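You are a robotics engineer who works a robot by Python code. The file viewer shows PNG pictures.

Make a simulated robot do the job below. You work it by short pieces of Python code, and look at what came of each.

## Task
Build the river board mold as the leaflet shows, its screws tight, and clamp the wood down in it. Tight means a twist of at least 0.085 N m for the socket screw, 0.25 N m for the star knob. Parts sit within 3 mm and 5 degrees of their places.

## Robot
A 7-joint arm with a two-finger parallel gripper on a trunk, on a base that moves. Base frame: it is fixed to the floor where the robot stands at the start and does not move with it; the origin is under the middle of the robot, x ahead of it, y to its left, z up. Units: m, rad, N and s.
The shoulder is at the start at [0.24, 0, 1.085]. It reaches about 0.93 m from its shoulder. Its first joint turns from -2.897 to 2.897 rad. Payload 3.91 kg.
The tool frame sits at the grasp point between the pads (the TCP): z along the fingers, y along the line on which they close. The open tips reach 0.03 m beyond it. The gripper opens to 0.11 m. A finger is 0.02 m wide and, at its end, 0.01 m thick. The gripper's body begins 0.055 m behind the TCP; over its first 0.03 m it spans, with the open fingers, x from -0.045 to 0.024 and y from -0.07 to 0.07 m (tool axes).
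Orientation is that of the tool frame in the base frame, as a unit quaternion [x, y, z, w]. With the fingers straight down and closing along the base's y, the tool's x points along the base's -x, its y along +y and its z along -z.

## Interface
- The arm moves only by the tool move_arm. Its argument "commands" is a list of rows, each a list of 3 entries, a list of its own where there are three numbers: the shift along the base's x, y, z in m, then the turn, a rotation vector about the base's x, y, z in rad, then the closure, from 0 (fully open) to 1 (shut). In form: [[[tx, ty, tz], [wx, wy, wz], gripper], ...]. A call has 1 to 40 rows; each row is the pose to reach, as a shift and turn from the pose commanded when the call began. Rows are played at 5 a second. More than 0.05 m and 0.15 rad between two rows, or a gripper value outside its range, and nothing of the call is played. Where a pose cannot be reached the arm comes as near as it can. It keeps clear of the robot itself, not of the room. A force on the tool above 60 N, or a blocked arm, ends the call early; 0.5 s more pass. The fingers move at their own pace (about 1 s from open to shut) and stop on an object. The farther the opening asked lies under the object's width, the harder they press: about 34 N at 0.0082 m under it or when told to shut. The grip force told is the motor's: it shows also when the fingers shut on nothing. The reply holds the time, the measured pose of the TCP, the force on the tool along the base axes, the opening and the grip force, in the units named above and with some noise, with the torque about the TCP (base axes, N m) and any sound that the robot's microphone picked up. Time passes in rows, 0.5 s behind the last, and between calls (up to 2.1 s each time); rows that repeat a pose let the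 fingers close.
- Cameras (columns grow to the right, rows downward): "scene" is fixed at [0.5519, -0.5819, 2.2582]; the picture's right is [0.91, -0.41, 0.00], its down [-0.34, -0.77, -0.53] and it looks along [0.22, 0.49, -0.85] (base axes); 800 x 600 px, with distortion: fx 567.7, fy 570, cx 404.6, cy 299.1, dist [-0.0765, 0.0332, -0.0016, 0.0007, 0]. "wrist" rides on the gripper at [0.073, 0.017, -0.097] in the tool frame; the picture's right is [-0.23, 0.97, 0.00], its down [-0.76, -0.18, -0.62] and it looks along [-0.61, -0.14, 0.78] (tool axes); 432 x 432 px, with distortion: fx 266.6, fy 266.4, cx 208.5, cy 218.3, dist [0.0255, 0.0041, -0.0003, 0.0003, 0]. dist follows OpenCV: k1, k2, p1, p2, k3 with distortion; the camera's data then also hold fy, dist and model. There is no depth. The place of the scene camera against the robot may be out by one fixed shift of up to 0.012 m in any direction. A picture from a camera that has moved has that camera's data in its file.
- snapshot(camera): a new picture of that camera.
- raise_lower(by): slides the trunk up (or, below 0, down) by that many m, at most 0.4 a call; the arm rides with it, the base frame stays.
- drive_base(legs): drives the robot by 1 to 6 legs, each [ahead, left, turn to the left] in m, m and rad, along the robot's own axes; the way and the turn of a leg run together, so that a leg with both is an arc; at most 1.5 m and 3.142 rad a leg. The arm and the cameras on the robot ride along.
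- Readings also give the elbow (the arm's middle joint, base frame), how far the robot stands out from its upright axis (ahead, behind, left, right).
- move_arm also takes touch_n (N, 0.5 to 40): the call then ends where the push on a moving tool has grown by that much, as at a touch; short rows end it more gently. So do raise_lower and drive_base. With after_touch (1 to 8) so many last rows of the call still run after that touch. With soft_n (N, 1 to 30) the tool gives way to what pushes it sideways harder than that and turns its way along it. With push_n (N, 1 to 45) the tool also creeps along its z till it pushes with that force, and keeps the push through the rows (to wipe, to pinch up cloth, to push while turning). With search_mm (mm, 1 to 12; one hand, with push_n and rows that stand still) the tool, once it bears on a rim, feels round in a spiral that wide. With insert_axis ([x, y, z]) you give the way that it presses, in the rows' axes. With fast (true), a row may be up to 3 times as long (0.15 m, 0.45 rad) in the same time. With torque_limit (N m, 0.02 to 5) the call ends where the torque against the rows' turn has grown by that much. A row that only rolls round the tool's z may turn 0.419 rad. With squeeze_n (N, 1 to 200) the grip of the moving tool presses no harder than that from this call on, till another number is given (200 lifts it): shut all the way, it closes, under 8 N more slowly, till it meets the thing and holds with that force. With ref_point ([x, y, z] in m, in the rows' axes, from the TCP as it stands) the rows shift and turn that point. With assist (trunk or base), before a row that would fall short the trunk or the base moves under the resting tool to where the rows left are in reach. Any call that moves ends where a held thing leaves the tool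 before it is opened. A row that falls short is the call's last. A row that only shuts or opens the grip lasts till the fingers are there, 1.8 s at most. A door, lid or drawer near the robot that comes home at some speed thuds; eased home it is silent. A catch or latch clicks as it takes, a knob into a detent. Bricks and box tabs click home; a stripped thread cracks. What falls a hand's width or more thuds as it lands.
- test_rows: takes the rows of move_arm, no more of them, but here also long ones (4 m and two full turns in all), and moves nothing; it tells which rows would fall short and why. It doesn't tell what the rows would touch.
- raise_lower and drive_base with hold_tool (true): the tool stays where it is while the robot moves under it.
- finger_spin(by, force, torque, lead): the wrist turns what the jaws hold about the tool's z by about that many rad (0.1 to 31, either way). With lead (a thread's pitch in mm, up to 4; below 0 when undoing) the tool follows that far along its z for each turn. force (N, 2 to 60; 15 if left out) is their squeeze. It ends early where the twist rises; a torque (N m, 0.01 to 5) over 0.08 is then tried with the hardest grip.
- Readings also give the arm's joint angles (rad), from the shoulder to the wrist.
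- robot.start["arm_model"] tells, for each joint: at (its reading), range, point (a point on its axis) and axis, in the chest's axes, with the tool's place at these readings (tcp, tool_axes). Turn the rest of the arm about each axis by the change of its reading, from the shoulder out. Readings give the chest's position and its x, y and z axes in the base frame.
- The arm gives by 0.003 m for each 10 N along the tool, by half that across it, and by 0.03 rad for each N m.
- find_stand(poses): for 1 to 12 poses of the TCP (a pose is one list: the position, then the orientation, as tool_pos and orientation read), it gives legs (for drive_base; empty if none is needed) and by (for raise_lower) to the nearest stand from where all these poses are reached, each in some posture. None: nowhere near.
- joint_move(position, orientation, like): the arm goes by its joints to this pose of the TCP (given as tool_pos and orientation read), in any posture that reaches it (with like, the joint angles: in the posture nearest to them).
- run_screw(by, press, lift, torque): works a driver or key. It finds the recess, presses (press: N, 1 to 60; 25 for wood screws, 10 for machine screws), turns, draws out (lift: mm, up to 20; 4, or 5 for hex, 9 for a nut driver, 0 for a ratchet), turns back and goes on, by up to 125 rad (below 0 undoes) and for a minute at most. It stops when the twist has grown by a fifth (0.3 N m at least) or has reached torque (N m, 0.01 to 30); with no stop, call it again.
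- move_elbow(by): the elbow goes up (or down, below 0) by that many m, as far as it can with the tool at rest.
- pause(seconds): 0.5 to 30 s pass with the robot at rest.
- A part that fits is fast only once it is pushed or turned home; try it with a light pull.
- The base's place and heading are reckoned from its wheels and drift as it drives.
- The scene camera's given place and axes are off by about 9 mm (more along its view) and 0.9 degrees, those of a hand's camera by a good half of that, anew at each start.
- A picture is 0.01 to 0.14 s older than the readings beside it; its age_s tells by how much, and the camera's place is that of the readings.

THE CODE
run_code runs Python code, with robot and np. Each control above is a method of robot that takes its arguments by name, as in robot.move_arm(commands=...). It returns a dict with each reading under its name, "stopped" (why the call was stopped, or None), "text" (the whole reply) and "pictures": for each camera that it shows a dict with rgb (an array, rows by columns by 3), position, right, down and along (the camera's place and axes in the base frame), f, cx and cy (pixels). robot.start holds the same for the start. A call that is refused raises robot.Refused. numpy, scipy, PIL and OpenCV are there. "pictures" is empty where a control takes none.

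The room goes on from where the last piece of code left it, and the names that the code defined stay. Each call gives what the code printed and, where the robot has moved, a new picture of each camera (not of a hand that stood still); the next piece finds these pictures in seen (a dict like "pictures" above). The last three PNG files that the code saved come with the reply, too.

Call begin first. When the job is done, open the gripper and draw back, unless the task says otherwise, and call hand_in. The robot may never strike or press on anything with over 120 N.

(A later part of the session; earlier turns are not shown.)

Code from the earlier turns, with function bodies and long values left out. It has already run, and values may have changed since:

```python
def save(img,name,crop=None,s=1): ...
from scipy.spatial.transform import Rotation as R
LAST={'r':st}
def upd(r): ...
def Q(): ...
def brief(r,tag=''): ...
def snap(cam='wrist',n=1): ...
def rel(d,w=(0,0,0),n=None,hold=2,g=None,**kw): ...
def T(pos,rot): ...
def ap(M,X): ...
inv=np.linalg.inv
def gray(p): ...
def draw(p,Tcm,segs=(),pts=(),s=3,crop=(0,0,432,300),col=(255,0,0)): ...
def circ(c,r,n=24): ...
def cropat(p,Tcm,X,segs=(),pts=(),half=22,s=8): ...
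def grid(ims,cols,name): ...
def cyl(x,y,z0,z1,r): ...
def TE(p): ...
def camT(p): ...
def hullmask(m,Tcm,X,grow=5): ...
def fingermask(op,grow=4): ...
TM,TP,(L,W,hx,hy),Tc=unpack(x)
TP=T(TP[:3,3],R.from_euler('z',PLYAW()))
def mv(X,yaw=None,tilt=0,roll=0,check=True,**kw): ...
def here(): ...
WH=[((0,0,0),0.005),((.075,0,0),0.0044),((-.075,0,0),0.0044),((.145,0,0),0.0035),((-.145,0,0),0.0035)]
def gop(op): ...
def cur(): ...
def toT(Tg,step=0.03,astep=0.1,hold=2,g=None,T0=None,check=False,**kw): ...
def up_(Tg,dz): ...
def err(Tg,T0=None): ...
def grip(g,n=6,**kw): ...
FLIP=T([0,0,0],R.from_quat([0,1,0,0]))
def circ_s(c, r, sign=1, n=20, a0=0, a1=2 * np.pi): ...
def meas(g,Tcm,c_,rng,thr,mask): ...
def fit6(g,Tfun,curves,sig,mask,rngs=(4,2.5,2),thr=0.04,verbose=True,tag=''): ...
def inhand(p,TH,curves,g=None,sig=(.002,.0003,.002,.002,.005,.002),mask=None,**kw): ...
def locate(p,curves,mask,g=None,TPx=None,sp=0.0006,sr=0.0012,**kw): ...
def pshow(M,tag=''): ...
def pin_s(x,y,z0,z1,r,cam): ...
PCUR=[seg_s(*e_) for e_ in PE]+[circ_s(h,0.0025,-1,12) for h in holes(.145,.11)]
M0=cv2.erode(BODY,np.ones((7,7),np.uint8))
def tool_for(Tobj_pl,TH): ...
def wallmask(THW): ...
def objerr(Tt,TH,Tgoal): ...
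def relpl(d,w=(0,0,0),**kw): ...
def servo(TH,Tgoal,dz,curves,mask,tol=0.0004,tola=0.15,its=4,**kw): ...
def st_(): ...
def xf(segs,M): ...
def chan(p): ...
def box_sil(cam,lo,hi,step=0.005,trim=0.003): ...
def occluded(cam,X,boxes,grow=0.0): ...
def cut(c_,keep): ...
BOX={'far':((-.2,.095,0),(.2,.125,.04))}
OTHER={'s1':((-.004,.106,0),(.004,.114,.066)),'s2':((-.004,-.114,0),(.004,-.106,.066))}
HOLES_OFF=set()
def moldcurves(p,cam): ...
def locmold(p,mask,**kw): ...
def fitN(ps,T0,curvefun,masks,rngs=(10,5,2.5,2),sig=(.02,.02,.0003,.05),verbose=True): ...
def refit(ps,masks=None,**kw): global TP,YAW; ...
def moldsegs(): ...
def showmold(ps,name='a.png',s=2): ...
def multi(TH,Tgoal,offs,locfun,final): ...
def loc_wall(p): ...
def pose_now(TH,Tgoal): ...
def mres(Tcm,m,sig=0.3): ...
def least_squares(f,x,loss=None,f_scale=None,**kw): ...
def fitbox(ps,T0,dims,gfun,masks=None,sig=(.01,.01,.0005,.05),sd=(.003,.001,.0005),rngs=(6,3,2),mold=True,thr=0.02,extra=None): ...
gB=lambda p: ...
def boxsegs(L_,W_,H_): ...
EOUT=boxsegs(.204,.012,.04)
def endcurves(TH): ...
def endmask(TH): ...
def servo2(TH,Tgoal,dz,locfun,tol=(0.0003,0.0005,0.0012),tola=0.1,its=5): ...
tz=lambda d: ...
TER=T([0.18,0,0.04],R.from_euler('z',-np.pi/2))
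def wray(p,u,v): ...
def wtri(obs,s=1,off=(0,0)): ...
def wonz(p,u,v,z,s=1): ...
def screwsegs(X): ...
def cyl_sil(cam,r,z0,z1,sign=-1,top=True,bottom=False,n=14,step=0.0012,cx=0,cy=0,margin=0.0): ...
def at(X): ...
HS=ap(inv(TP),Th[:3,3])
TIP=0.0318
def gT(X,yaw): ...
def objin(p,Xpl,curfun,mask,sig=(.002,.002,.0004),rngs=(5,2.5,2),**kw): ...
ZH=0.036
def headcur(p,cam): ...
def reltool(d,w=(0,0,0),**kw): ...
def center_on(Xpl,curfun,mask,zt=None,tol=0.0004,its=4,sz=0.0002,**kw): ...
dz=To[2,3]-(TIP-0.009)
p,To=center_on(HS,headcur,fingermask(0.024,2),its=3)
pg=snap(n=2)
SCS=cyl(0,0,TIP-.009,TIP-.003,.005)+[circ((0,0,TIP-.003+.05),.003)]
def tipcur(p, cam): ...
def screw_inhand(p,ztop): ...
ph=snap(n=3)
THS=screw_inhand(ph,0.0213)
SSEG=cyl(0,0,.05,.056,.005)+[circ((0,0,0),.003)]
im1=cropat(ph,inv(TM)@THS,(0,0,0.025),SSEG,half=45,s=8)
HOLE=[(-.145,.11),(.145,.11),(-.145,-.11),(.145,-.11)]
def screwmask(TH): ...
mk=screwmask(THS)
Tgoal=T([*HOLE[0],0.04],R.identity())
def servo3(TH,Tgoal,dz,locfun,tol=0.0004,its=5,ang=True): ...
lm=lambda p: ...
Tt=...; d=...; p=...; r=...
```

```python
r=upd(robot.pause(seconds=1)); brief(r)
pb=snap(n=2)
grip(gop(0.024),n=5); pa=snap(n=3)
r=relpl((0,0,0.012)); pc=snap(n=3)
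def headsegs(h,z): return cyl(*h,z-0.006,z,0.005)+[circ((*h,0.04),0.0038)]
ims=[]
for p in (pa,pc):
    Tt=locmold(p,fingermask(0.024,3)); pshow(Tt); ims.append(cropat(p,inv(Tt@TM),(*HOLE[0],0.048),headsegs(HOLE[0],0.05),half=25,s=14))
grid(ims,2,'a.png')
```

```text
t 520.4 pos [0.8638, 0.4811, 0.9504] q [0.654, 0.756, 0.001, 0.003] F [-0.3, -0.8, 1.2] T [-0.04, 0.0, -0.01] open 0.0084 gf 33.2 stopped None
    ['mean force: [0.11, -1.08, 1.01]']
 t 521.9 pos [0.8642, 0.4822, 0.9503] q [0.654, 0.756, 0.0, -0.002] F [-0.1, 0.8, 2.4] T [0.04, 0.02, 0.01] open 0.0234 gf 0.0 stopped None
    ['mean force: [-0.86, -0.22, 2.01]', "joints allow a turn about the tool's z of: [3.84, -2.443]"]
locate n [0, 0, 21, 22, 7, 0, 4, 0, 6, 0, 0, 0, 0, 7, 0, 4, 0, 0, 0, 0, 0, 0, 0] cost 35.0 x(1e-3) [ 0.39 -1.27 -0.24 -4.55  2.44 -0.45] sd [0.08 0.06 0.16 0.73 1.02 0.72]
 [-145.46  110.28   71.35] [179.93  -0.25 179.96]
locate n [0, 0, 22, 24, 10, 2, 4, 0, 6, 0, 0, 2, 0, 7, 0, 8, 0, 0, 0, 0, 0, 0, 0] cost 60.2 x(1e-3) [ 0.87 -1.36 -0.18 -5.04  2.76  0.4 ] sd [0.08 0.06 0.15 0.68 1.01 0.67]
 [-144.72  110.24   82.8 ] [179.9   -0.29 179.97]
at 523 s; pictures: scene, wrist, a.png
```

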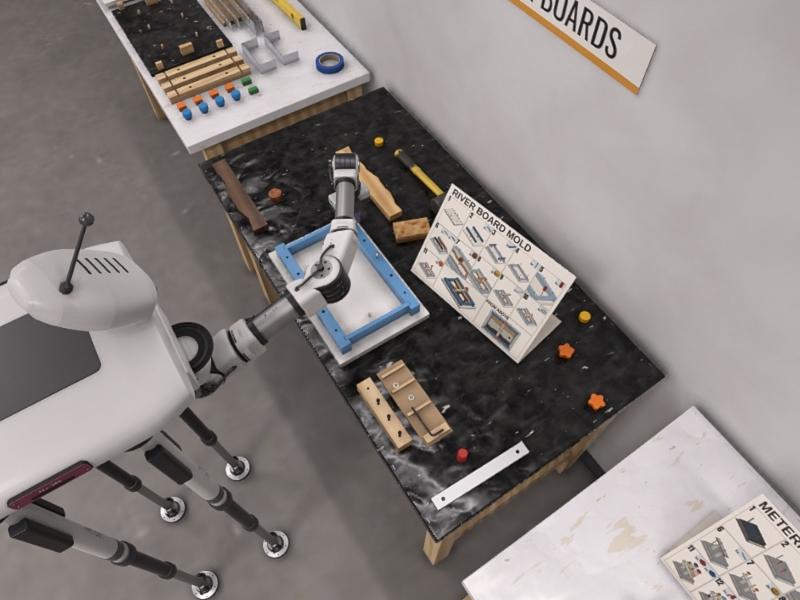

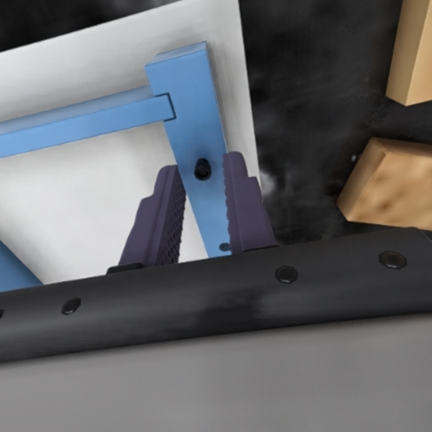

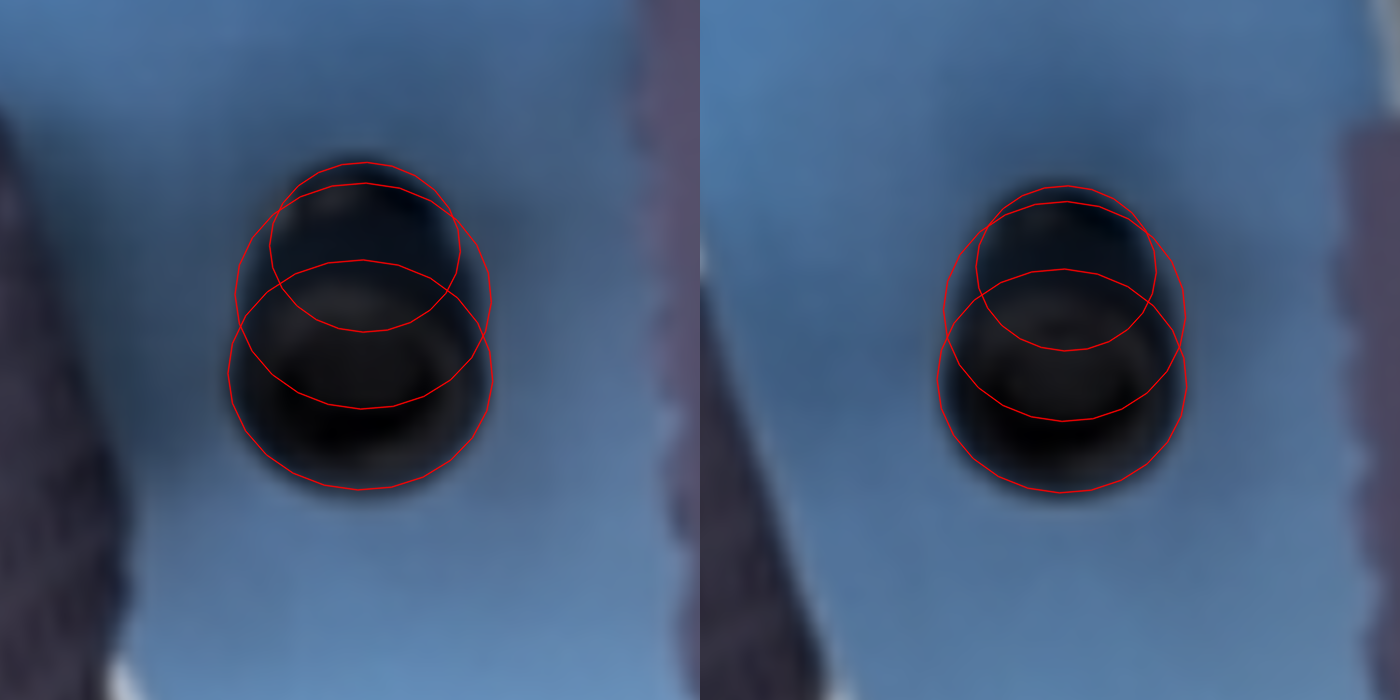

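```python
def headcurB(p,cam):
    cs=cyl_sil(cam,0.005,-0.005,-0.0003,-1)
    for c_ in cs: c_['g']=chan(p)['H']; c_['thr']=0.02
    return cs
def head_height(p,h,mask,z0=0.05):
    Tt=locmold(p,mask,verbose=False); cam=(Tt@TM)[:3,3]-np.array([*h,z0])
    x,ms=fit6(gray(p),lambda x:inv(Tt@TM)@T(np.array([*h,z0])+x,R.identity()),headcurB(p,cam),(.0002,.0002,.005),mask,rngs=(5,2.5,2),verbose=False)
    return z0+x[2],Tt
def align_hole(h,ztcp,op=0.024,tol=0.00035,its=5):
    mk_=fingermask(op,3)
    for i in range(its):
        p=snap(n=2);Tt=locmold(p,mk_,verbose=False);tipp=ap(Tt,(0,0,0.028));d=np.array([tipp[0]-h[0],tipp[1]-h[1],Tt[2,3]-ztcp])
        print('  axis err mm',(d*1000).round(2),'tilt',np.degrees(Tt[:2,2]).round(2))
        if (np.linalg.norm(d[:2])<tol and abs(d[2])<0.0005) or i==its-1: break
        relpl(-d*(1.0 if i==0 else 0.6),hold=2)
    return p,Tt
print(head_height(pa,HOLE[0],fingermask(0.024,2))[0],head_height(pc,HOLE[0],fingermask(0.024,2))[0])
HOLES_OFF.add((-.145,1.0))
p,Tt=align_hole(HOLE[0],0.0777)
r=upd(robot.finger_spin(by=6.3,force=15,lead=1.0)); print(r['text'])
```

```text
0.05040348033782453 0.05039451603399892
  axis err mm [0.01 0.27 4.48] tilt [-0.17  0.05]
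  axis err mm [-0.69 -0.24 -0.15] tilt [-0.17  0.07]
  axis err mm [-0.71 -0.19  0.02] tilt [-0.17  0.09]
  axis err mm [ 0.12 -0.48  0.21] tilt [-0.15  0.1 ]
  axis err mm [ 0.62 -0.17 -0.08] tilt [-0.18  0.06]
time_s: 543.8
tool_pos: [0.8627, 0.4807, 0.9561]
orientation: [0.749, -0.663, 0.0, 0.0]
contact_force: [-0.2, 0.7, -0.4]
mean force: [0.07, 0.0, 0.29]
torque: [0.0, 0.01, -0.01]
opening: 0.0161
gripper_force: 0.0
joint angles: [0.051, 1.892, -1.878, 1.119, -1.145, 1.45, 2.583]
elbow: [0.6845, 0.1705, 1.1896]
trunk travel left (down, up): [-0.601, 0.082]
robot x, y, heading: [0.1034, 0.0714, 0.141]
stands out: [0.866, 0.34, 0.35, 0.34]
chest position: [0.2439, 0.0902, 1.0851]
chest axes: [[0.99, 0.1413, 0.0], [-0.1413, 0.99, 0.0], [0.0, 0.0, 1.0]]
fingers rolled: 6.301
strokes: 3
at 544 s; pictures: scene, wrist
```

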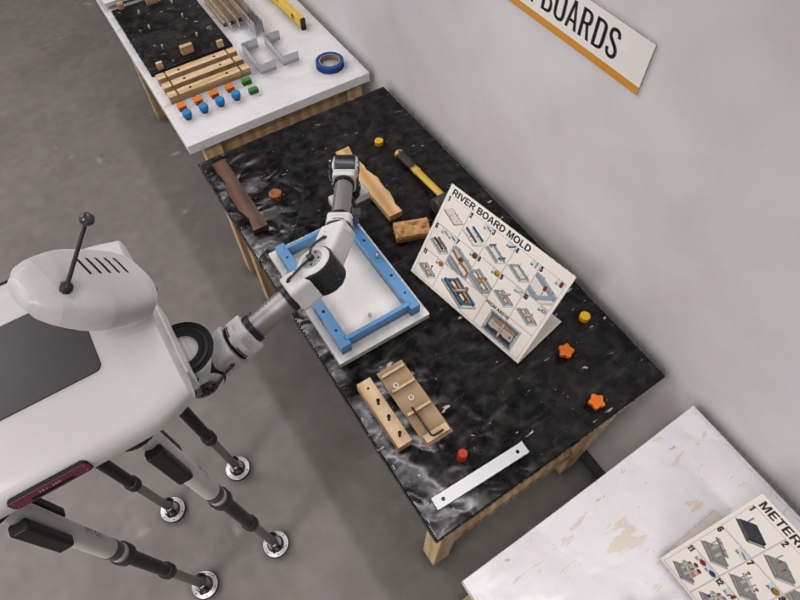

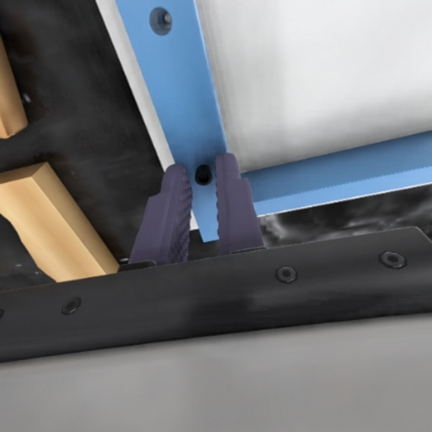

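```python
p=snap(n=3); z,Tt=head_height(p,HOLE[0],fingermask(0.016,1)); print(z); pshow(Tt)
save(cropat(p,inv(Tt@TM),(*HOLE[0],0.048),headsegs(HOLE[0],0.05),half=25,s=14),'a.png')
```

```text
0.04897776156496937
 [-143.98  109.98   77.5 ] [179.91  -0.05  -1.2 ]
at 544 s; pictures: a.png
```

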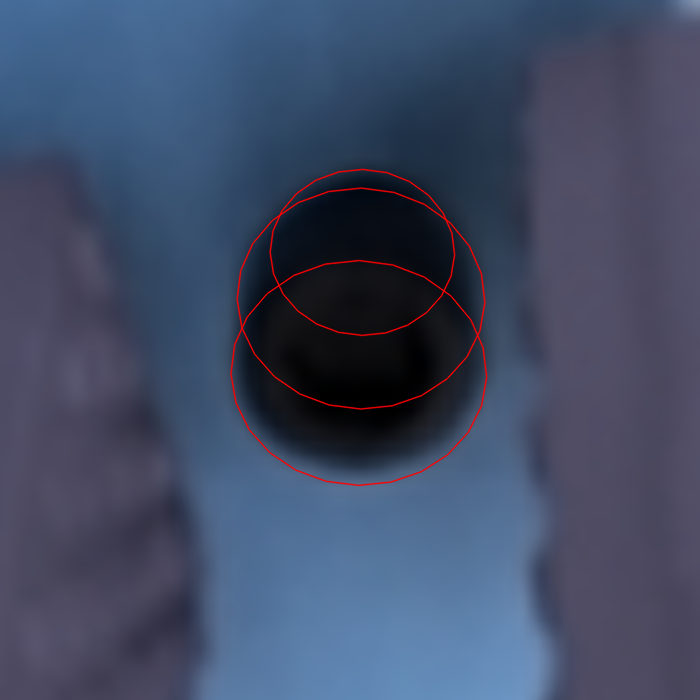

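```python
p,Tt=align_hole(HOLE[0],0.0763,op=0.016,its=3)
r=upd(robot.finger_spin(by=31,force=15,lead=1.0,torque=0.16)); print(r['text'])
p=snap(n=3); z,Tt=head_height(p,HOLE[0],fingermask(0.016,1),0.047); print(z); pshow(Tt)
save(cropat(p,inv(Tt@TM),(*HOLE[0],0.046),headsegs(HOLE[0],0.046),half=25,s=14),'a.png')
```

```text
axis err mm [ 1.03 -0.13  1.44] tilt [ 0.03 -0.09]
  axis err mm [ 0.11  0.2  -0.04] tilt [ 0.   -0.07]
time_s: 608.7
tool_pos: [0.8638, 0.4804, 0.9511]
orientation: [-0.681, 0.733, -0.006, 0.0]
contact_force: [-0.4, 0.1, 0.4]
mean force: [0.13, 0.08, -0.02]
torque: [0.01, -0.01, 0.01]
opening: 0.0165
gripper_force: 0.0
joint angles: [0.054, 1.873, -1.852, 1.126, -1.187, 1.463, 2.794]
elbow: [0.6851, 0.1673, 1.1834]
trunk travel left (down, up): [-0.601, 0.082]
robot x, y, heading: [0.1034, 0.0714, 0.141]
stands out: [0.869, 0.34, 0.352, 0.34]
chest position: [0.2439, 0.0902, 1.0851]
chest axes: [[0.99, 0.1413, 0.0], [-0.1413, 0.99, 0.0], [0.0, 0.0, 1.0]]
fingers rolled: 19.024
strokes: 7
0.04607008240690362
 [-143.92  109.56   73.24] [-179.54   -0.39  -12.43]
at 609 s; pictures: scene, wrist, a.png
```

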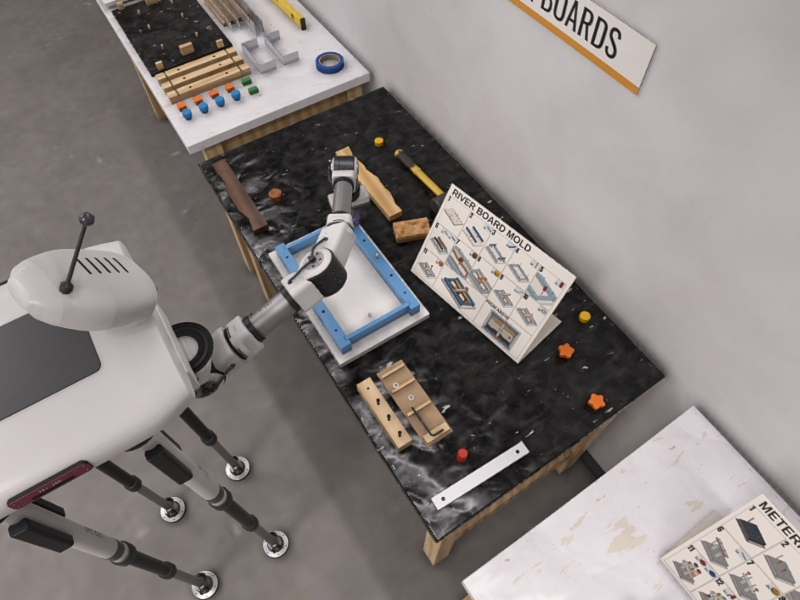

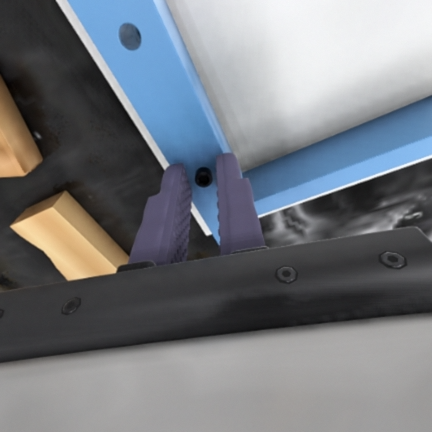

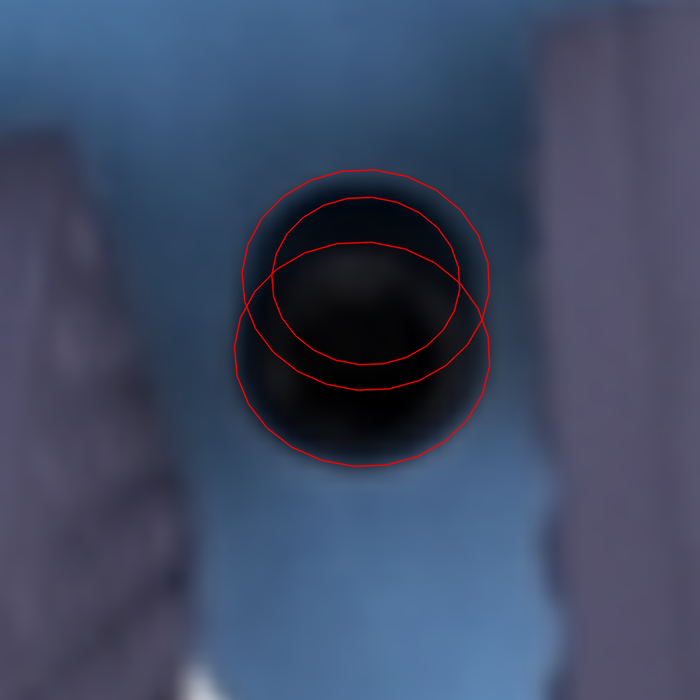

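```python
p,Tt=align_hole(HOLE[0],0.0733,op=0.016,its=2)
r=upd(robot.finger_spin(by=12,force=15,lead=1.0,torque=0.16)); print(r['text'])
p=snap(n=3); z,Tt=head_height(p,HOLE[0],fingermask(0.016,1),0.047); print(z); pshow(Tt)
save(cropat(p,inv(Tt@TM),(*HOLE[0],0.046),headsegs(HOLE[0],0.046),half=25,s=14),'a.png')
```

```text
axis err mm [ 1.32 -0.25 -0.13] tilt [0.49 0.37]
  axis err mm [0.07 0.75 0.06] tilt [0.56 0.26]
time_s: 650.9
tool_pos: [0.8633, 0.4816, 0.9501]
orientation: [0.743, -0.67, 0.004, 0.002]
contact_force: [-0.1, 0.2, 0.1]
mean force: [-0.23, -0.2, 0.24]
torque: [-0.05, 0.03, 0.02]
opening: 0.0165
gripper_force: 0.1
joint angles: [0.054, 1.861, -1.836, 1.121, -1.201, 1.473, 2.616]
elbow: [0.6868, 0.1652, 1.1808]
trunk travel left (down, up): [-0.601, 0.082]
robot x, y, heading: [0.1034, 0.0714, 0.141]
stands out: [0.866, 0.34, 0.352, 0.34]
chest position: [0.2439, 0.0902, 1.0851]
chest axes: [[0.99, 0.1413, 0.0], [-0.1413, 0.99, 0.0], [0.0, 0.0, 1.0]]
fingers rolled: 5.428
strokes: 5
stopped: it turns too hard, or the strokes slip, at about 0.12 N m
0.044761079263447925
 [-144.28  110.09   72.25] [-179.91   -0.49   -2.2 ]
at 651 s; pictures: scene, wrist, a.png
```

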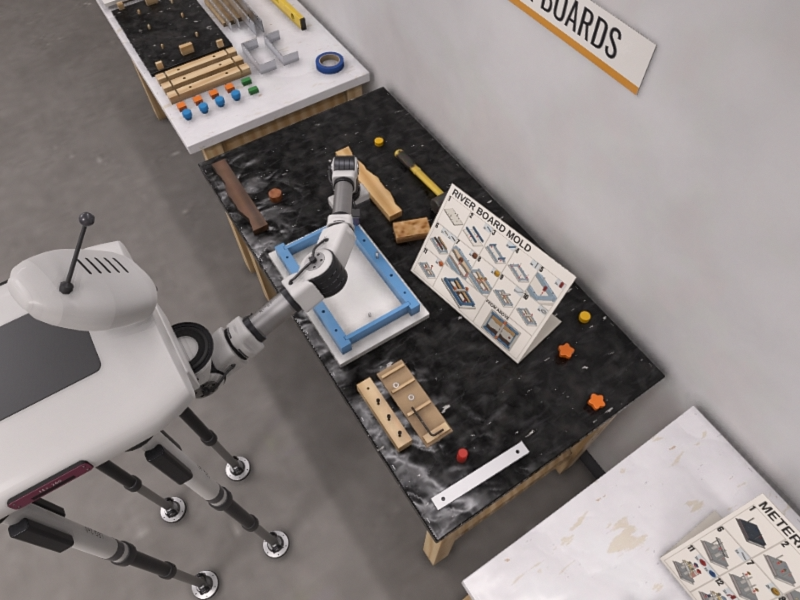

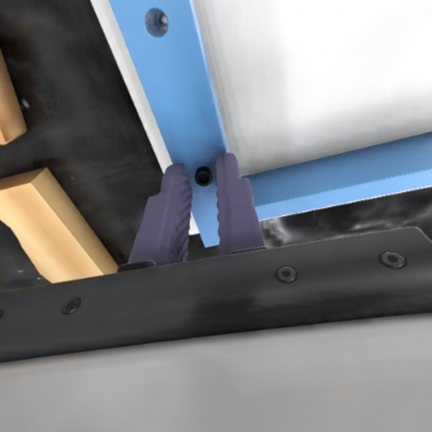

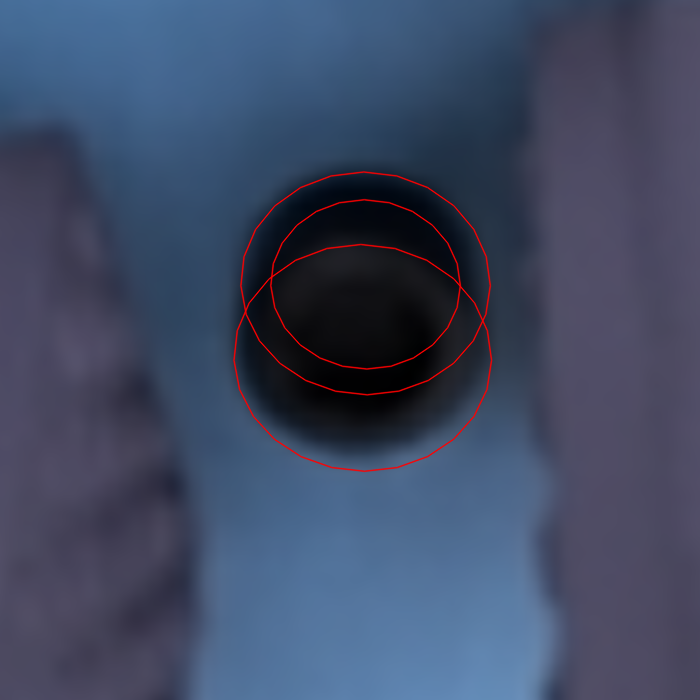

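```python
def meanT(n=8):
    ts=[];fs=[]
    for i in range(n):
        r=upd(robot.pause(seconds=0.5)); ts.append(r['torque']);fs.append(r['mean force'])
    return np.mean(ts,0).round(3),np.mean(fs,0).round(2)
rel((0,0,0),(0,0,1.2),n=4,hold=2)
p,Tt=align_hole(HOLE[0],0.0728,op=0.016,its=3)
print('open',meanT(10))
grip(1.0,n=6); print('gripped',meanT(10))
for k in range(4):
    r=rel((0,0,0),(0,0,-0.12),n=6,hold=0); print(r['torque'],r['opening'],meanT(10))
grip(gop(0.024),n=5)
```

```text
axis err mm [ 0.65  1.15 -0.66] tilt [0.03 0.46]
  axis err mm [-0.12  0.04  0.76] tilt [0.01 0.51]
  axis err mm [-0.26 -0.03 -0.15] tilt [0.05 0.55]
open (array([-0.009,  0.011, -0.002]), array([0.04, 0.01, 0.  ]))
 t 660.5 pos [0.8627, 0.4815, 0.9503] q [0.991, -0.135, 0.004, -0.001] F [-0.6, -0.9, 0.1] T [-0.02, 0.0, 0.02] open 0.0082 gf 33.7 stopped None
    ['mean force: [-0.22, -0.46, 0.01]', "joints allow a turn about the tool's z of: [1.571, -4.363]"]
gripped (array([-0.021, -0.001,  0.011]), array([-0.28, -0.85,  0.09]))
[-0.03, 0.02, 0.11] 0.0082 (array([0.003, 0.007, 0.017]), array([0.11, 0.17, 0.01]))
[-0.01, 0.01, 0.03] 0.0083 (array([-0.005,  0.018,  0.021]), array([-0.5 , -0.28, -0.07]))
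[-0.04, 0.02, 0.09] 0.0085 (array([-0.004,  0.023,  0.023]), array([-0.44, -0.22, -0.01]))
[-0.03, -0.02, 0.08] 0.0086 (array([0.003, 0.008, 0.035]), array([-0.42, -0.24,  0.09]))
 t 694.1 pos [0.863, 0.4822, 0.9527] q [0.931, -0.364, 0.004, 0.001] F [0.0, -0.7, -0.4] T [-0.01, 0.03, 0.0] open 0.0238 gf 0.0 stopped None
    ['mean force: [-0.19, -0.1, -0.79]', "joints allow a turn about the tool's z of: [1.047, -4.887]"]
at 694 s; pictures: scene, wrist
```

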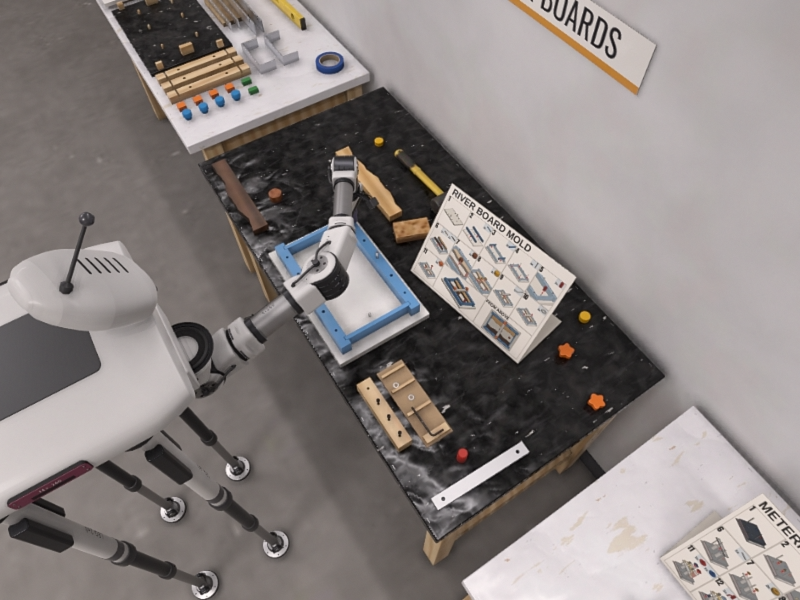

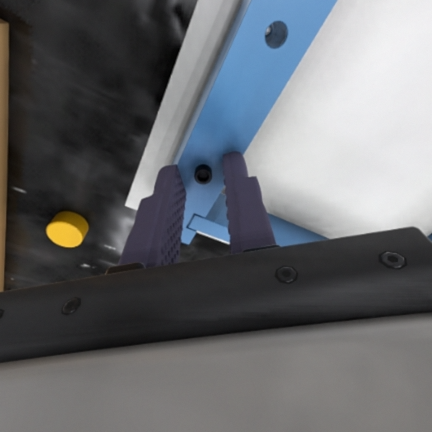

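```python
def trip(lim,ang=0.5,n=5):
    r=rel((0,0,0),(0,0,-ang),n=n,hold=0,torque_limit=lim); return (r['stopped'] or '-')[:70],r['torque'][2]
rel((0,0,0),(0,0,2.0),n=5,hold=2)
for lim in (0.02,0.04,0.06): print('free',lim,trip(lim))
for lim in (0.09,0.11,0.13,0.15):
    grip(gop(0.018),n=3)
    if LAST['r']['joint angles'][6]>1.5: rel((0,0,0),(0,0,1.6),n=4,hold=2)
    p,Tt=align_hole(HOLE[0],0.0728,op=0.018,its=2)
    grip(1.0,n=5); print('head',lim,trip(lim))
grip(gop(0.024),n=4)
```

```text
free 0.02 ('-', 0.0)
free 0.04 ('-', -0.02)
free 0.06 ('-', 0.0)
 t 700.6 pos [0.8633, 0.483, 0.9502] q [0.992, -0.125, 0.003, -0.002] F [0.5, -0.1, 0.1] T [-0.01, -0.02, -0.01] open 0.0176 gf 0.0 stopped None
    ['mean force: [0.07, 0.2, 0.05]', "joints allow a turn about the tool's z of: [1.571, -4.363]"]
  axis err mm [-0.32 -0.04 -0.28] tilt [0.07 0.42]
 t 702.2 pos [0.8632, 0.4828, 0.9502] q [0.992, -0.125, 0.003, -0.001] F [0.6, -0.3, 0.1] T [-0.06, 0.02, -0.01] open 0.0087 gf 34.0 stopped None
    ['mean force: [-0.17, -0.59, 0.05]', "joints allow a turn about the tool's z of: [1.571, -4.363]"]
head 0.09 ('stopped in row 3: the torque grew by the amount asked; the commanded p', -0.03)
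 t 704.5 pos [0.8631, 0.4831, 0.9502] q [0.976, -0.219, 0.003, -0.001] F [0.8, -0.1, 0.0] T [0.01, -0.01, -0.01] open 0.0181 gf 0.1 stopped None
    ['mean force: [0.17, 0.08, -0.17]', "joints allow a turn about the tool's z of: [1.396, -4.538]"]
  axis err mm [-1.32 -0.82 -1.1 ] tilt [-0.35  0.14]
  axis err mm [ 0.09 -0.49  0.33] tilt [-0.32  0.12]
 t 708.2 pos [0.8632, 0.48, 0.9507] q [0.837, 0.547, 0.001, -0.002] F [0.2, -0.9, -0.1] T [-0.03, -0.04, 0.04] open 0.0086 gf 34.4 stopped None
    ['mean force: [0.47, -0.37, 0.05]', "joints allow a turn about the tool's z of: [2.967, -2.967]"]
head 0.11 ('-', 0.02)
 t 710.9 pos [0.8635, 0.4803, 0.9507] q [0.946, 0.323, 0.0, -0.003] F [1.0, 0.3, 0.5] T [0.01, -0.02, 0.01] open 0.0182 gf 0.1 stopped None
    ['mean force: [-0.84, 0.61, -0.44]', "joints allow a turn about the tool's z of: [2.618, -3.491]"]
  axis err mm [0.81 0.25 0.55] tilt [-0.27  0.08]
  axis err mm [-0.22  0.71  0.62] tilt [-0.23  0.05]
 t 713.2 pos [0.8635, 0.482, 0.9519] q [0.946, 0.323, 0.0, -0.002] F [0.2, -1.5, 0.5] T [-0.06, -0.02, 0.06] open 0.0084 gf 33.7 stopped None
    ['mean force: [0.03, -0.77, -0.07]', "joints allow a turn about the tool's z of: [2.618, -3.491]"]
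head 0.13 ('-', 0.1)
 t 716.9 pos [0.8637, 0.4812, 0.9506] q [0.997, 0.08, 0.002, -0.002] F [0.6, 1.8, 0.0] T [0.01, 0.01, 0.03] open 0.0175 gf 0.1 stopped None
    ['mean force: [-0.06, -0.01, -0.11]', "joints allow a turn about the tool's z of: [2.269, -4.014]"]
  axis err mm [0.09 0.51 0.52] tilt [-0.18  0.33]
  axis err mm [ 0.19  0.57 -0.55] tilt [-0.25  0.34]
 t 719.2 pos [0.863, 0.4804, 0.9489] q [0.997, 0.08, 0.002, -0.002] F [0.0, -0.2, 0.2] T [0.0, 0.0, -0.01] open 0.0084 gf 34.2 stopped None
    ['mean force: [0.26, -0.13, 0.1]', "joints allow a turn about the tool's z of: [2.269, -4.014]"]
head 0.15 ('-', -0.01)
 t 722.3 pos [0.8627, 0.4807, 0.9488] q [0.986, -0.169, 0.004, -0.003] F [-0.3, -0.1, 0.3] T [0.01, 0.01, 0.04] open 0.0233 gf 0.0 stopped None
    ['mean force: [0.38, -0.25, 0.02]', "joints allow a turn about the tool's z of: [1.571, -4.538]"]
at 722 s; pictures: scene, wrist
```

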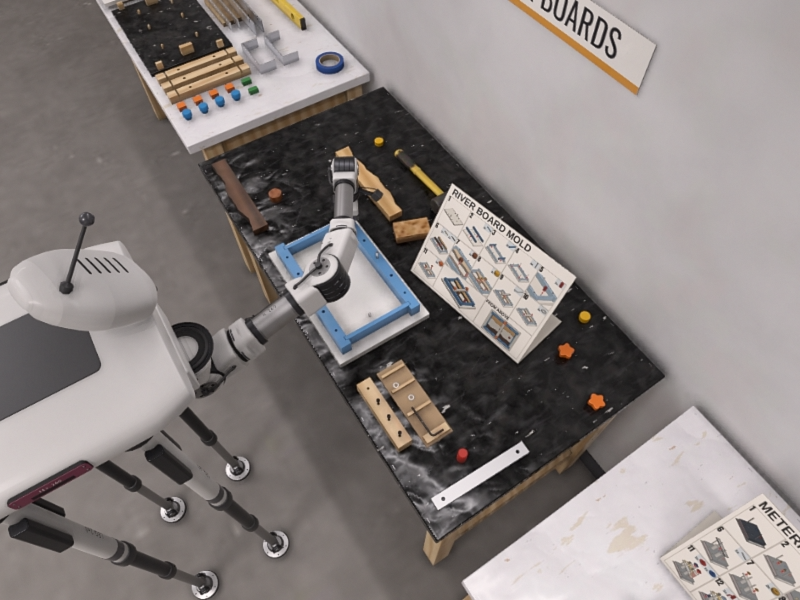

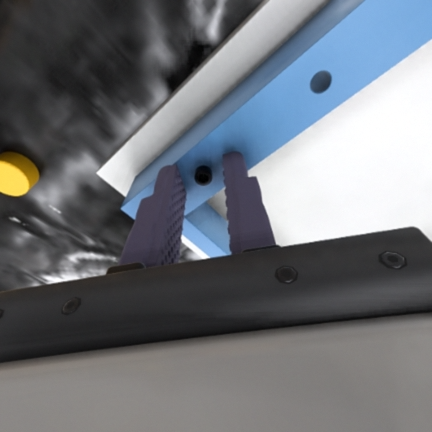

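```python
def yaw_now():
    M=inv(TP)[:3,:3]@Q().as_matrix(); y=np.arctan2(-M[1,0],-M[0,0])-np.pi/2
    return y
def unwind(j7=0.0):
    d=LAST['r']['joint angles'][6]-j7
    if abs(d)>0.2: rel((0,0,0),(0,0,d),n=int(np.ceil(abs(d)/0.3)),hold=1)
def pick_screw(X):
    h=here(); mv((h[0],h[1],0.14)); unwind(-0.6)
    mv((X[0],X[1],0.14),-np.pi/2)
    Tg=gT((X[0],X[1],ZH-0.0075+TIP),-np.pi/2)
    toT(up_(Tg,0.016),g=gop(0.024),hold=4,check=True)
    p,To=center_on(X,headcur,fingermask(0.024,2),its=3)
    dz=To[2,3]-(TIP-0.0075)
    relpl((0,0,-dz),n=6,hold=2,touch_n=5)
    p,To=center_on(X,headcur,fingermask(0.024,2),its=3,tol=0.0006)
    assert np.abs(To[:2,3]).max()<0.0015
    r=grip(1.0,n=6); assert 0.007<r['opening']<0.011
    relpl((0,0,0.012),n=4,hold=0,touch_n=8); relpl((0,0,0.03),n=6,hold=0)
    mv((X[0],X[1],0.165)); return To[2,3]
def insert_screw(h,ztop):
    global mk,THS
    mv((np.sign(h[0])*0.08,0.0,0.165),-np.pi/2,hold=3)
    ph=snap(n=3); THS=screw_inhand(ph,ztop); im1=cropat(ph,inv(TM)@THS,(0,0,0.025),SSEG,half=45,s=8)
    mk=screwmask(THS); Tgoal=T([*h,0.04],R.identity())
    toT(up_(tool_for(Tgoal,THS),0.04),hold=1,check=True)
    toT(up_(tool_for(Tgoal,THS),0.008),hold=3,check=True)
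    p,Tt=servo3(THS,Tgoal,0.003,lm)
    r=relpl((0,0,-0.012),n=8,hold=0,touch_n=3)
    p=snap(n=2);Tt=lm(p);d,w=objerr(Tt,THS,Tgoal)
    if not r['stopped']:
        r=relpl((-0.5*d[0],-0.5*d[1],-0.036-d[2]),n=10,hold=1,touch_n=4)
        p=snap(n=2);Tt=lm(p);d,w=objerr(Tt,THS,Tgoal)
        r=relpl((-0.5*d[0],-0.5*d[1],-0.0465-d[2]),n=10,hold=2,touch_n=4); brief(r)
        p=snap(n=2);Tt=lm(p);d,w=objerr(Tt,THS,Tgoal)
    else: brief(r)
    grid([im1,cropat(p,inv(Tt@TM),(*h,0.05),xf(SSEG,Tt@THS),half=45,s=8)],2,'a.png'); return d
RACK=[np.array([0.3277+0.05*i,-0.1196,ZH]) for i in range(4)]
zt=pick_screw(RACK[1]); d=insert_screw(HOLE[1],zt)
```

```text
in tool mm [ 0.25  0.55 40.97] plate [ 378.2 -120.1   36. ] tilt [0.43 0.08]
  in tool mm [ 0.29  0.57 41.07] plate [ 378.2 -120.1   36. ] tilt [0.43 0.08]
  in tool mm [-0.04 -0.89 41.24] plate [ 377.4 -119.9   36. ] tilt [0.5  0.09]
  in tool mm [-0.33 -0.94 23.47] plate [ 379.3 -119.7   36. ] tilt [0.51 0.05]
  in tool mm [-0.27 -0.92 23.52] plate [ 379.3 -119.7   36. ] tilt [0.52 0.04]
  in tool mm [ 0.53  0.71 22.64] plate [ 378.2 -119.5   36. ] tilt [0.47 0.05]
 t 737.8 pos [0.7095, -0.0695, 0.9373] q [0.655, 0.756, -0.002, 0.003] F [-0.5, -0.1, 0.0] T [-0.04, -0.01, -0.02] open 0.0087 gf 34.3 stopped None
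    ['mean force: [0.04, 0.14, 0.0]', "joints allow a turn about the tool's z of: [4.014, -1.92]"]
screw n [10, 22, 22, 6] cost 2.1 x(1e-3) [-0.41 -0.09 -0.09  7.78  9.77] sd [0.26 0.13 0.4  2.98 2.98]
tip in tool [ 0.96  0.35 78.73] head [ 0.41 -0.09 22.73]
  obj-goal mm [-0.25  0.6   6.04] deg [0.33 0.12 0.05]
  obj-goal mm [ 0.42 -0.47  0.13] deg [-0.32  0.04  0.06]
  obj-goal mm [-0.45  0.12  0.25] deg [-0.3  -0.    0.07]
  obj-goal mm [ 0.47 -0.33  0.19] deg [-0.3   0.    0.05]
  obj-goal mm [ 0.05 -0.18  0.11] deg [-0.31 -0.    0.05]
  obj-goal mm [ 0.14 -0.22 -7.81] deg [-0.35  0.05 -0.03]
  obj-goal mm [ -0.14   0.2  -36.35] deg [-0.13  0.2   0.04]
 t 756.4 pos [0.9068, 0.1928, 0.9545] q [0.655, 0.755, -0.007, -0.002] F [-0.4, -0.5, 0.4] T [0.0, 0.0, 0.03] open 0.0087 gf 33.7 stopped stopped in row 7: the force on the tool changed by as much as was asked; the commanded pose now lies on the row's line, as far along as the tool got
    ["joints allow a turn about the tool's z of: [4.014, -2.094]", "stopped in row 7: the force on the tool changed by as much as was asked; the commanded pose now lies on the row's line, as far along as the tool got"]
  obj-goal mm [  2.35   0.63 -45.43] deg [-0.34  0.14 -0.21]
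at 756 s; pictures: scene, wrist, a.png
```

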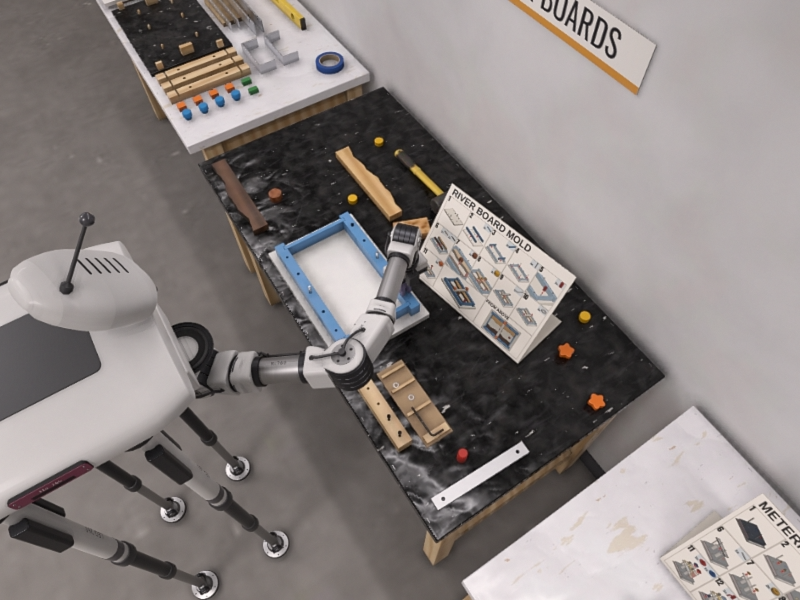

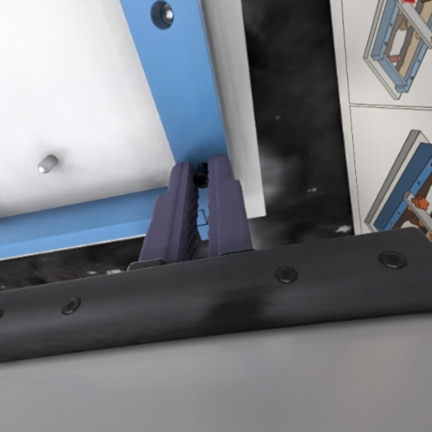

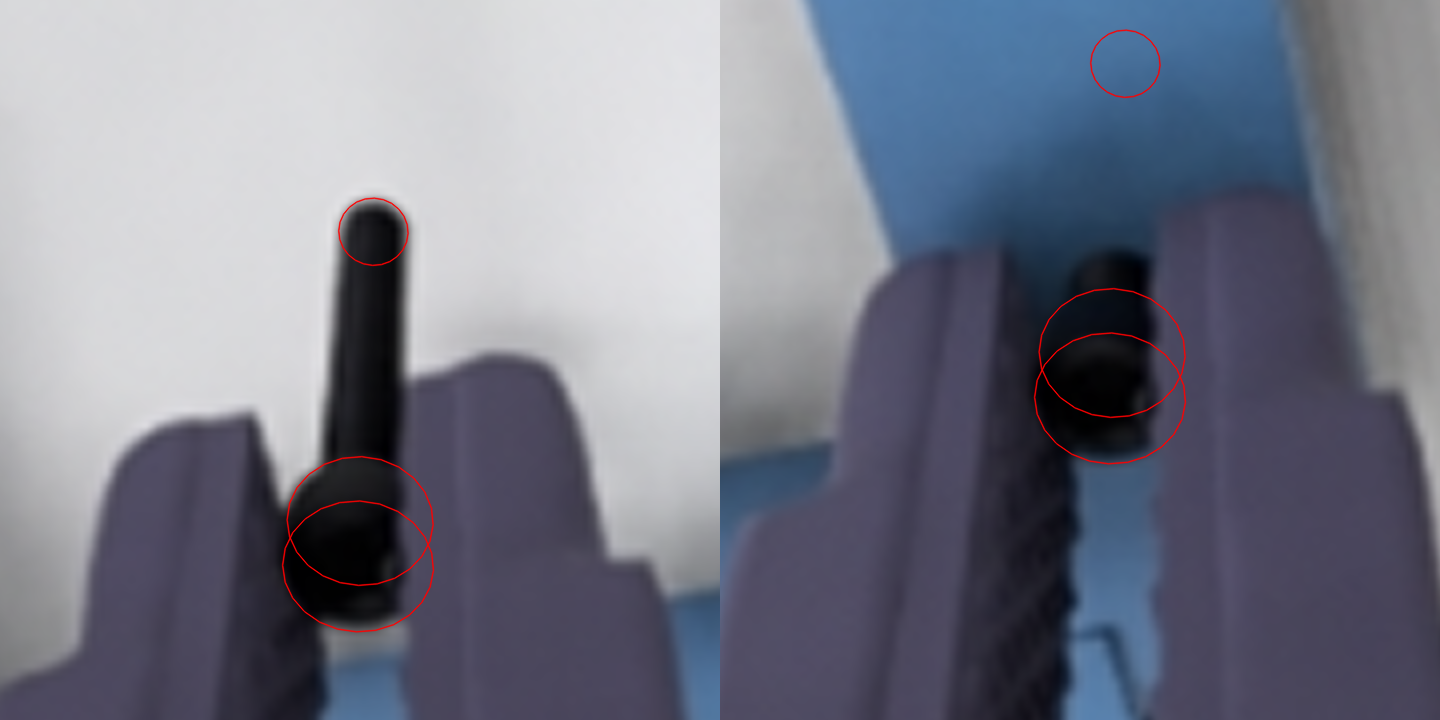

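```python
HOLES_OFF.add((.145,1.0))
grip(gop(0.024),n=5); pa=snap(n=3)
Tt=locmold(pa,fingermask(0.024,3)); pshow(Tt); pshow(inv(TP)@TE(pa))
print(head_height(pa,HOLE[1],fingermask(0.024,2))[0])
save(draw(pa,inv(Tt@TM),moldsegs()+xf(EOUT,TER)+headsegs(HOLE[1],0.051),s=4,crop=(0,0,330,270)),'a.png')
```

```text
t 758.0 pos [0.9068, 0.1928, 0.9545] q [0.655, 0.755, -0.007, -0.002] F [0.4, 0.2, 0.7] T [-0.05, 0.01, 0.0] open 0.024 gf 0.0 stopped None
    ['mean force: [0.01, -0.19, 0.21]', "joints allow a turn about the tool's z of: [4.014, -2.094]"]
locate n [0, 22, 0, 0, 15, 0, 2, 0, 0, 2, 0, 0, 0, 0, 0, 0, 0, 0, 0, 0] cost 58.3 x(1e-3) [-0.89 -1.2   2.54  1.84 -1.06  2.08] sd [0.15 0.1  0.26 1.14 1.18 1.04]
 [147.69 111.43  73.77] [-179.19    0.46  179.83]
 [146.79 112.66  76.29] [-179.29    0.4   179.95]
0.05638152302173469
at 758 s; pictures: scene, wrist, a.png
```

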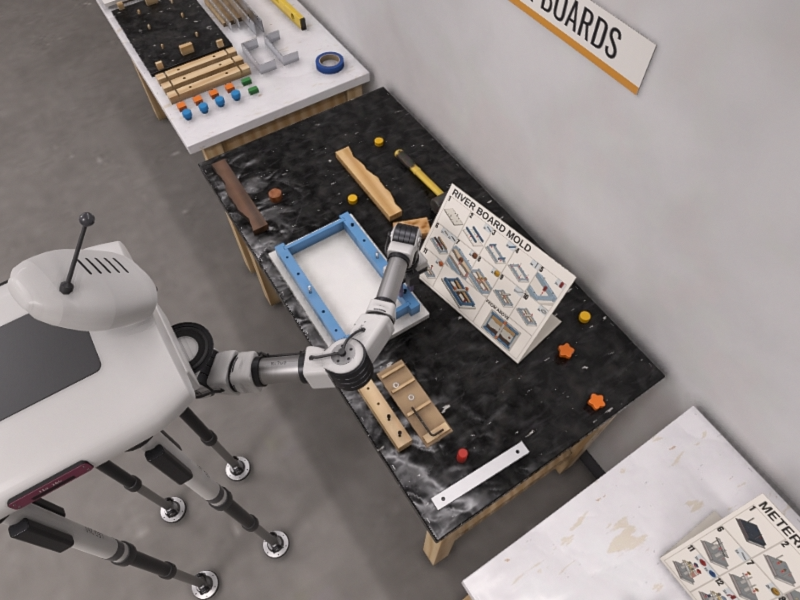

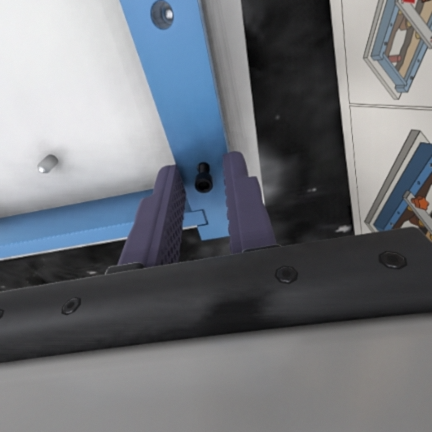

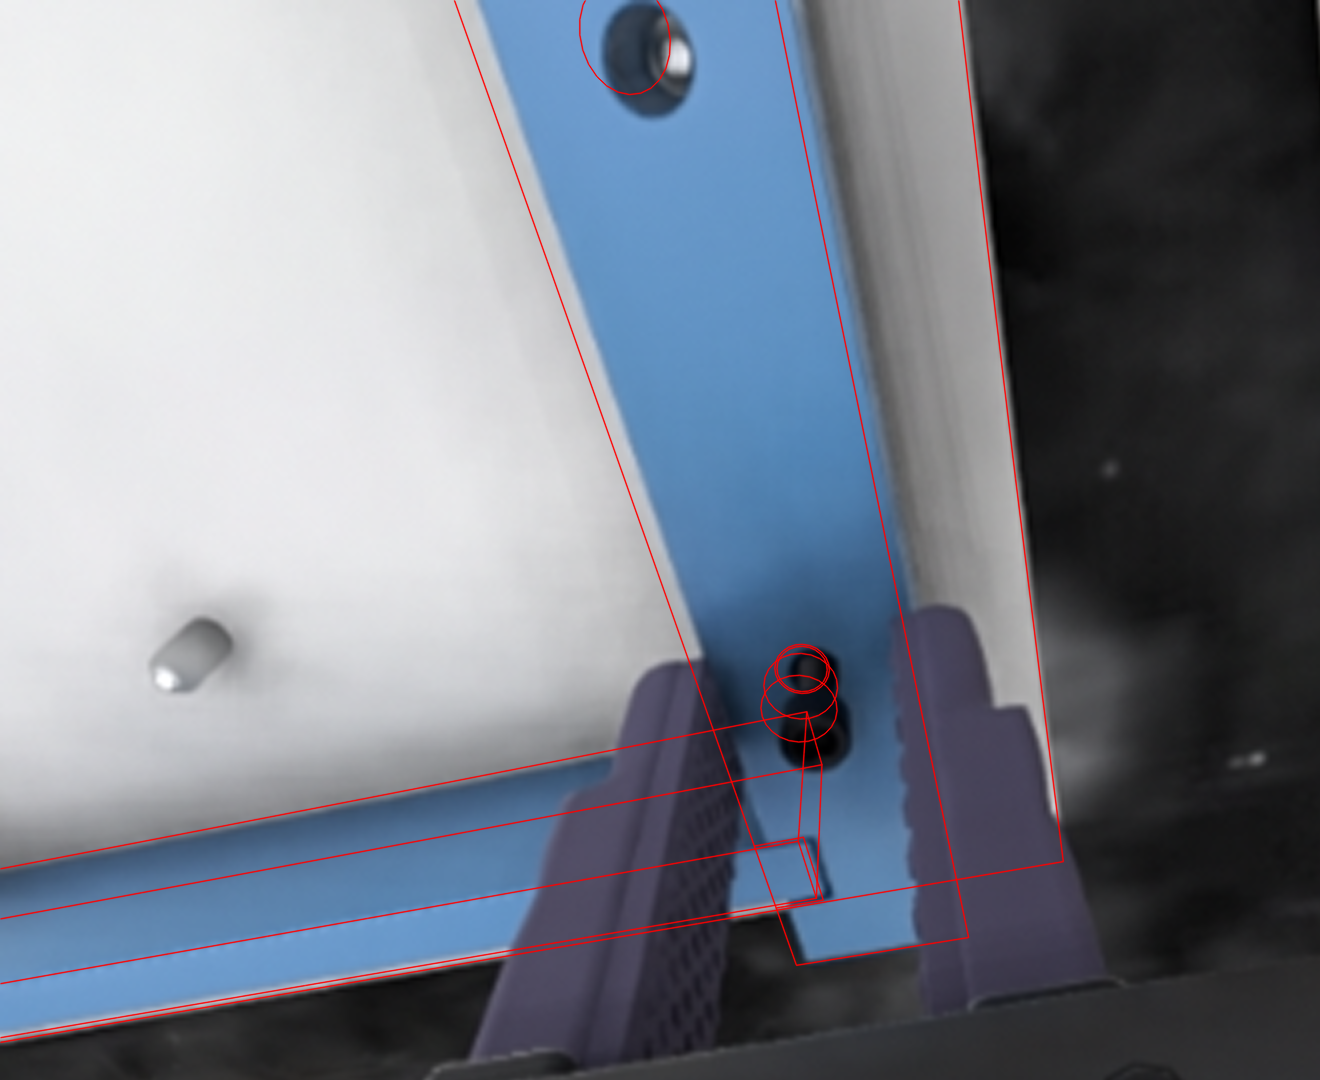

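```python
def moldcurves(p,cam):
    ch=chan(p);out=[];allb=list(BOX.values())+list(OTHER.values())
    for c_ in PCUR[:4]:
        c_=cut(c_,~occluded(cam,c_['X'],allb,0.003));c_['g']=ch['W'];c_['thr']=0.05;out.append(c_)
    for k,(lo,hi) in BOX.items():
        oth=[b for kk,b in {**BOX,**OTHER}.items() if kk!=k]
        for c_ in box_sil(cam,lo,hi,step=0.004):
            X=c_['X']
            keep=~occluded(cam,X,oth,0.003)
            if k in('far','near'): keep&=~((np.abs(np.abs(X[:,0])-0.18)<0.012)&(np.abs(X[:,1])<0.1))
            keep&=~occluded(cam,cam+(X-cam)*1.6,[b for kk,b in BOX.items() if kk!=k],0.003)
            c_=cut(c_,keep);c_['g']=ch['B'];c_['thr']=0.02;out.append(c_)
        if k not in('far','near'): continue
        y=(lo[1]+hi[1])/2
        for X,r_ in WH[1:]:
            if (X[0],np.sign(y)) in HOLES_OFF: continue
            c_=circ_s((X[0],y,0.04),r_,-1,14);c_=cut(c_,~occluded(cam,c_['X'],oth,0.002));c_['g']=ch['H'];c_['thr']=0.03;out.append(c_)
    return [c_ for c_ in out if len(c_['X'])]
def locmold(p,mask,**kw):
    kw.setdefault('rngs',(9,6,3,2)); kw.setdefault('sp',0.0008)
    cam=ap(inv(TP),camT(p)[:3,3]); return locate(p,moldcurves(p,cam),mask,**kw)
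Tt=locmold(pa,fingermask(0.024,3)); pshow(Tt); pshow(inv(TP)@TE(pa))
print(head_height(pa,HOLE[1],fingermask(0.024,2),0.053)[0])
save(draw(pa,inv(Tt@TM),moldsegs()+xf(EOUT,TER)+headsegs(HOLE[1],0.051),s=4,crop=(0,0,330,270)),'a.png')
```

```text
locate n [0, 22, 0, 18, 6, 0, 3, 0, 0, 11, 0, 0, 0, 0, 0, 0, 0, 0, 0, 0, 0, 0, 28, 22] cost 101.1 x(1e-3) [ 1.36 -2.2  -1.03 -1.18  3.01 -0.96] sd [0.08 0.06 0.15 0.85 1.09 0.75]
 [145.42 110.47  77.34] [-179.36    0.22 -180.  ]
 [146.79 112.66  76.29] [-179.29    0.4   179.95]
0.058300957953848064
at 758 s; pictures: a.png
```

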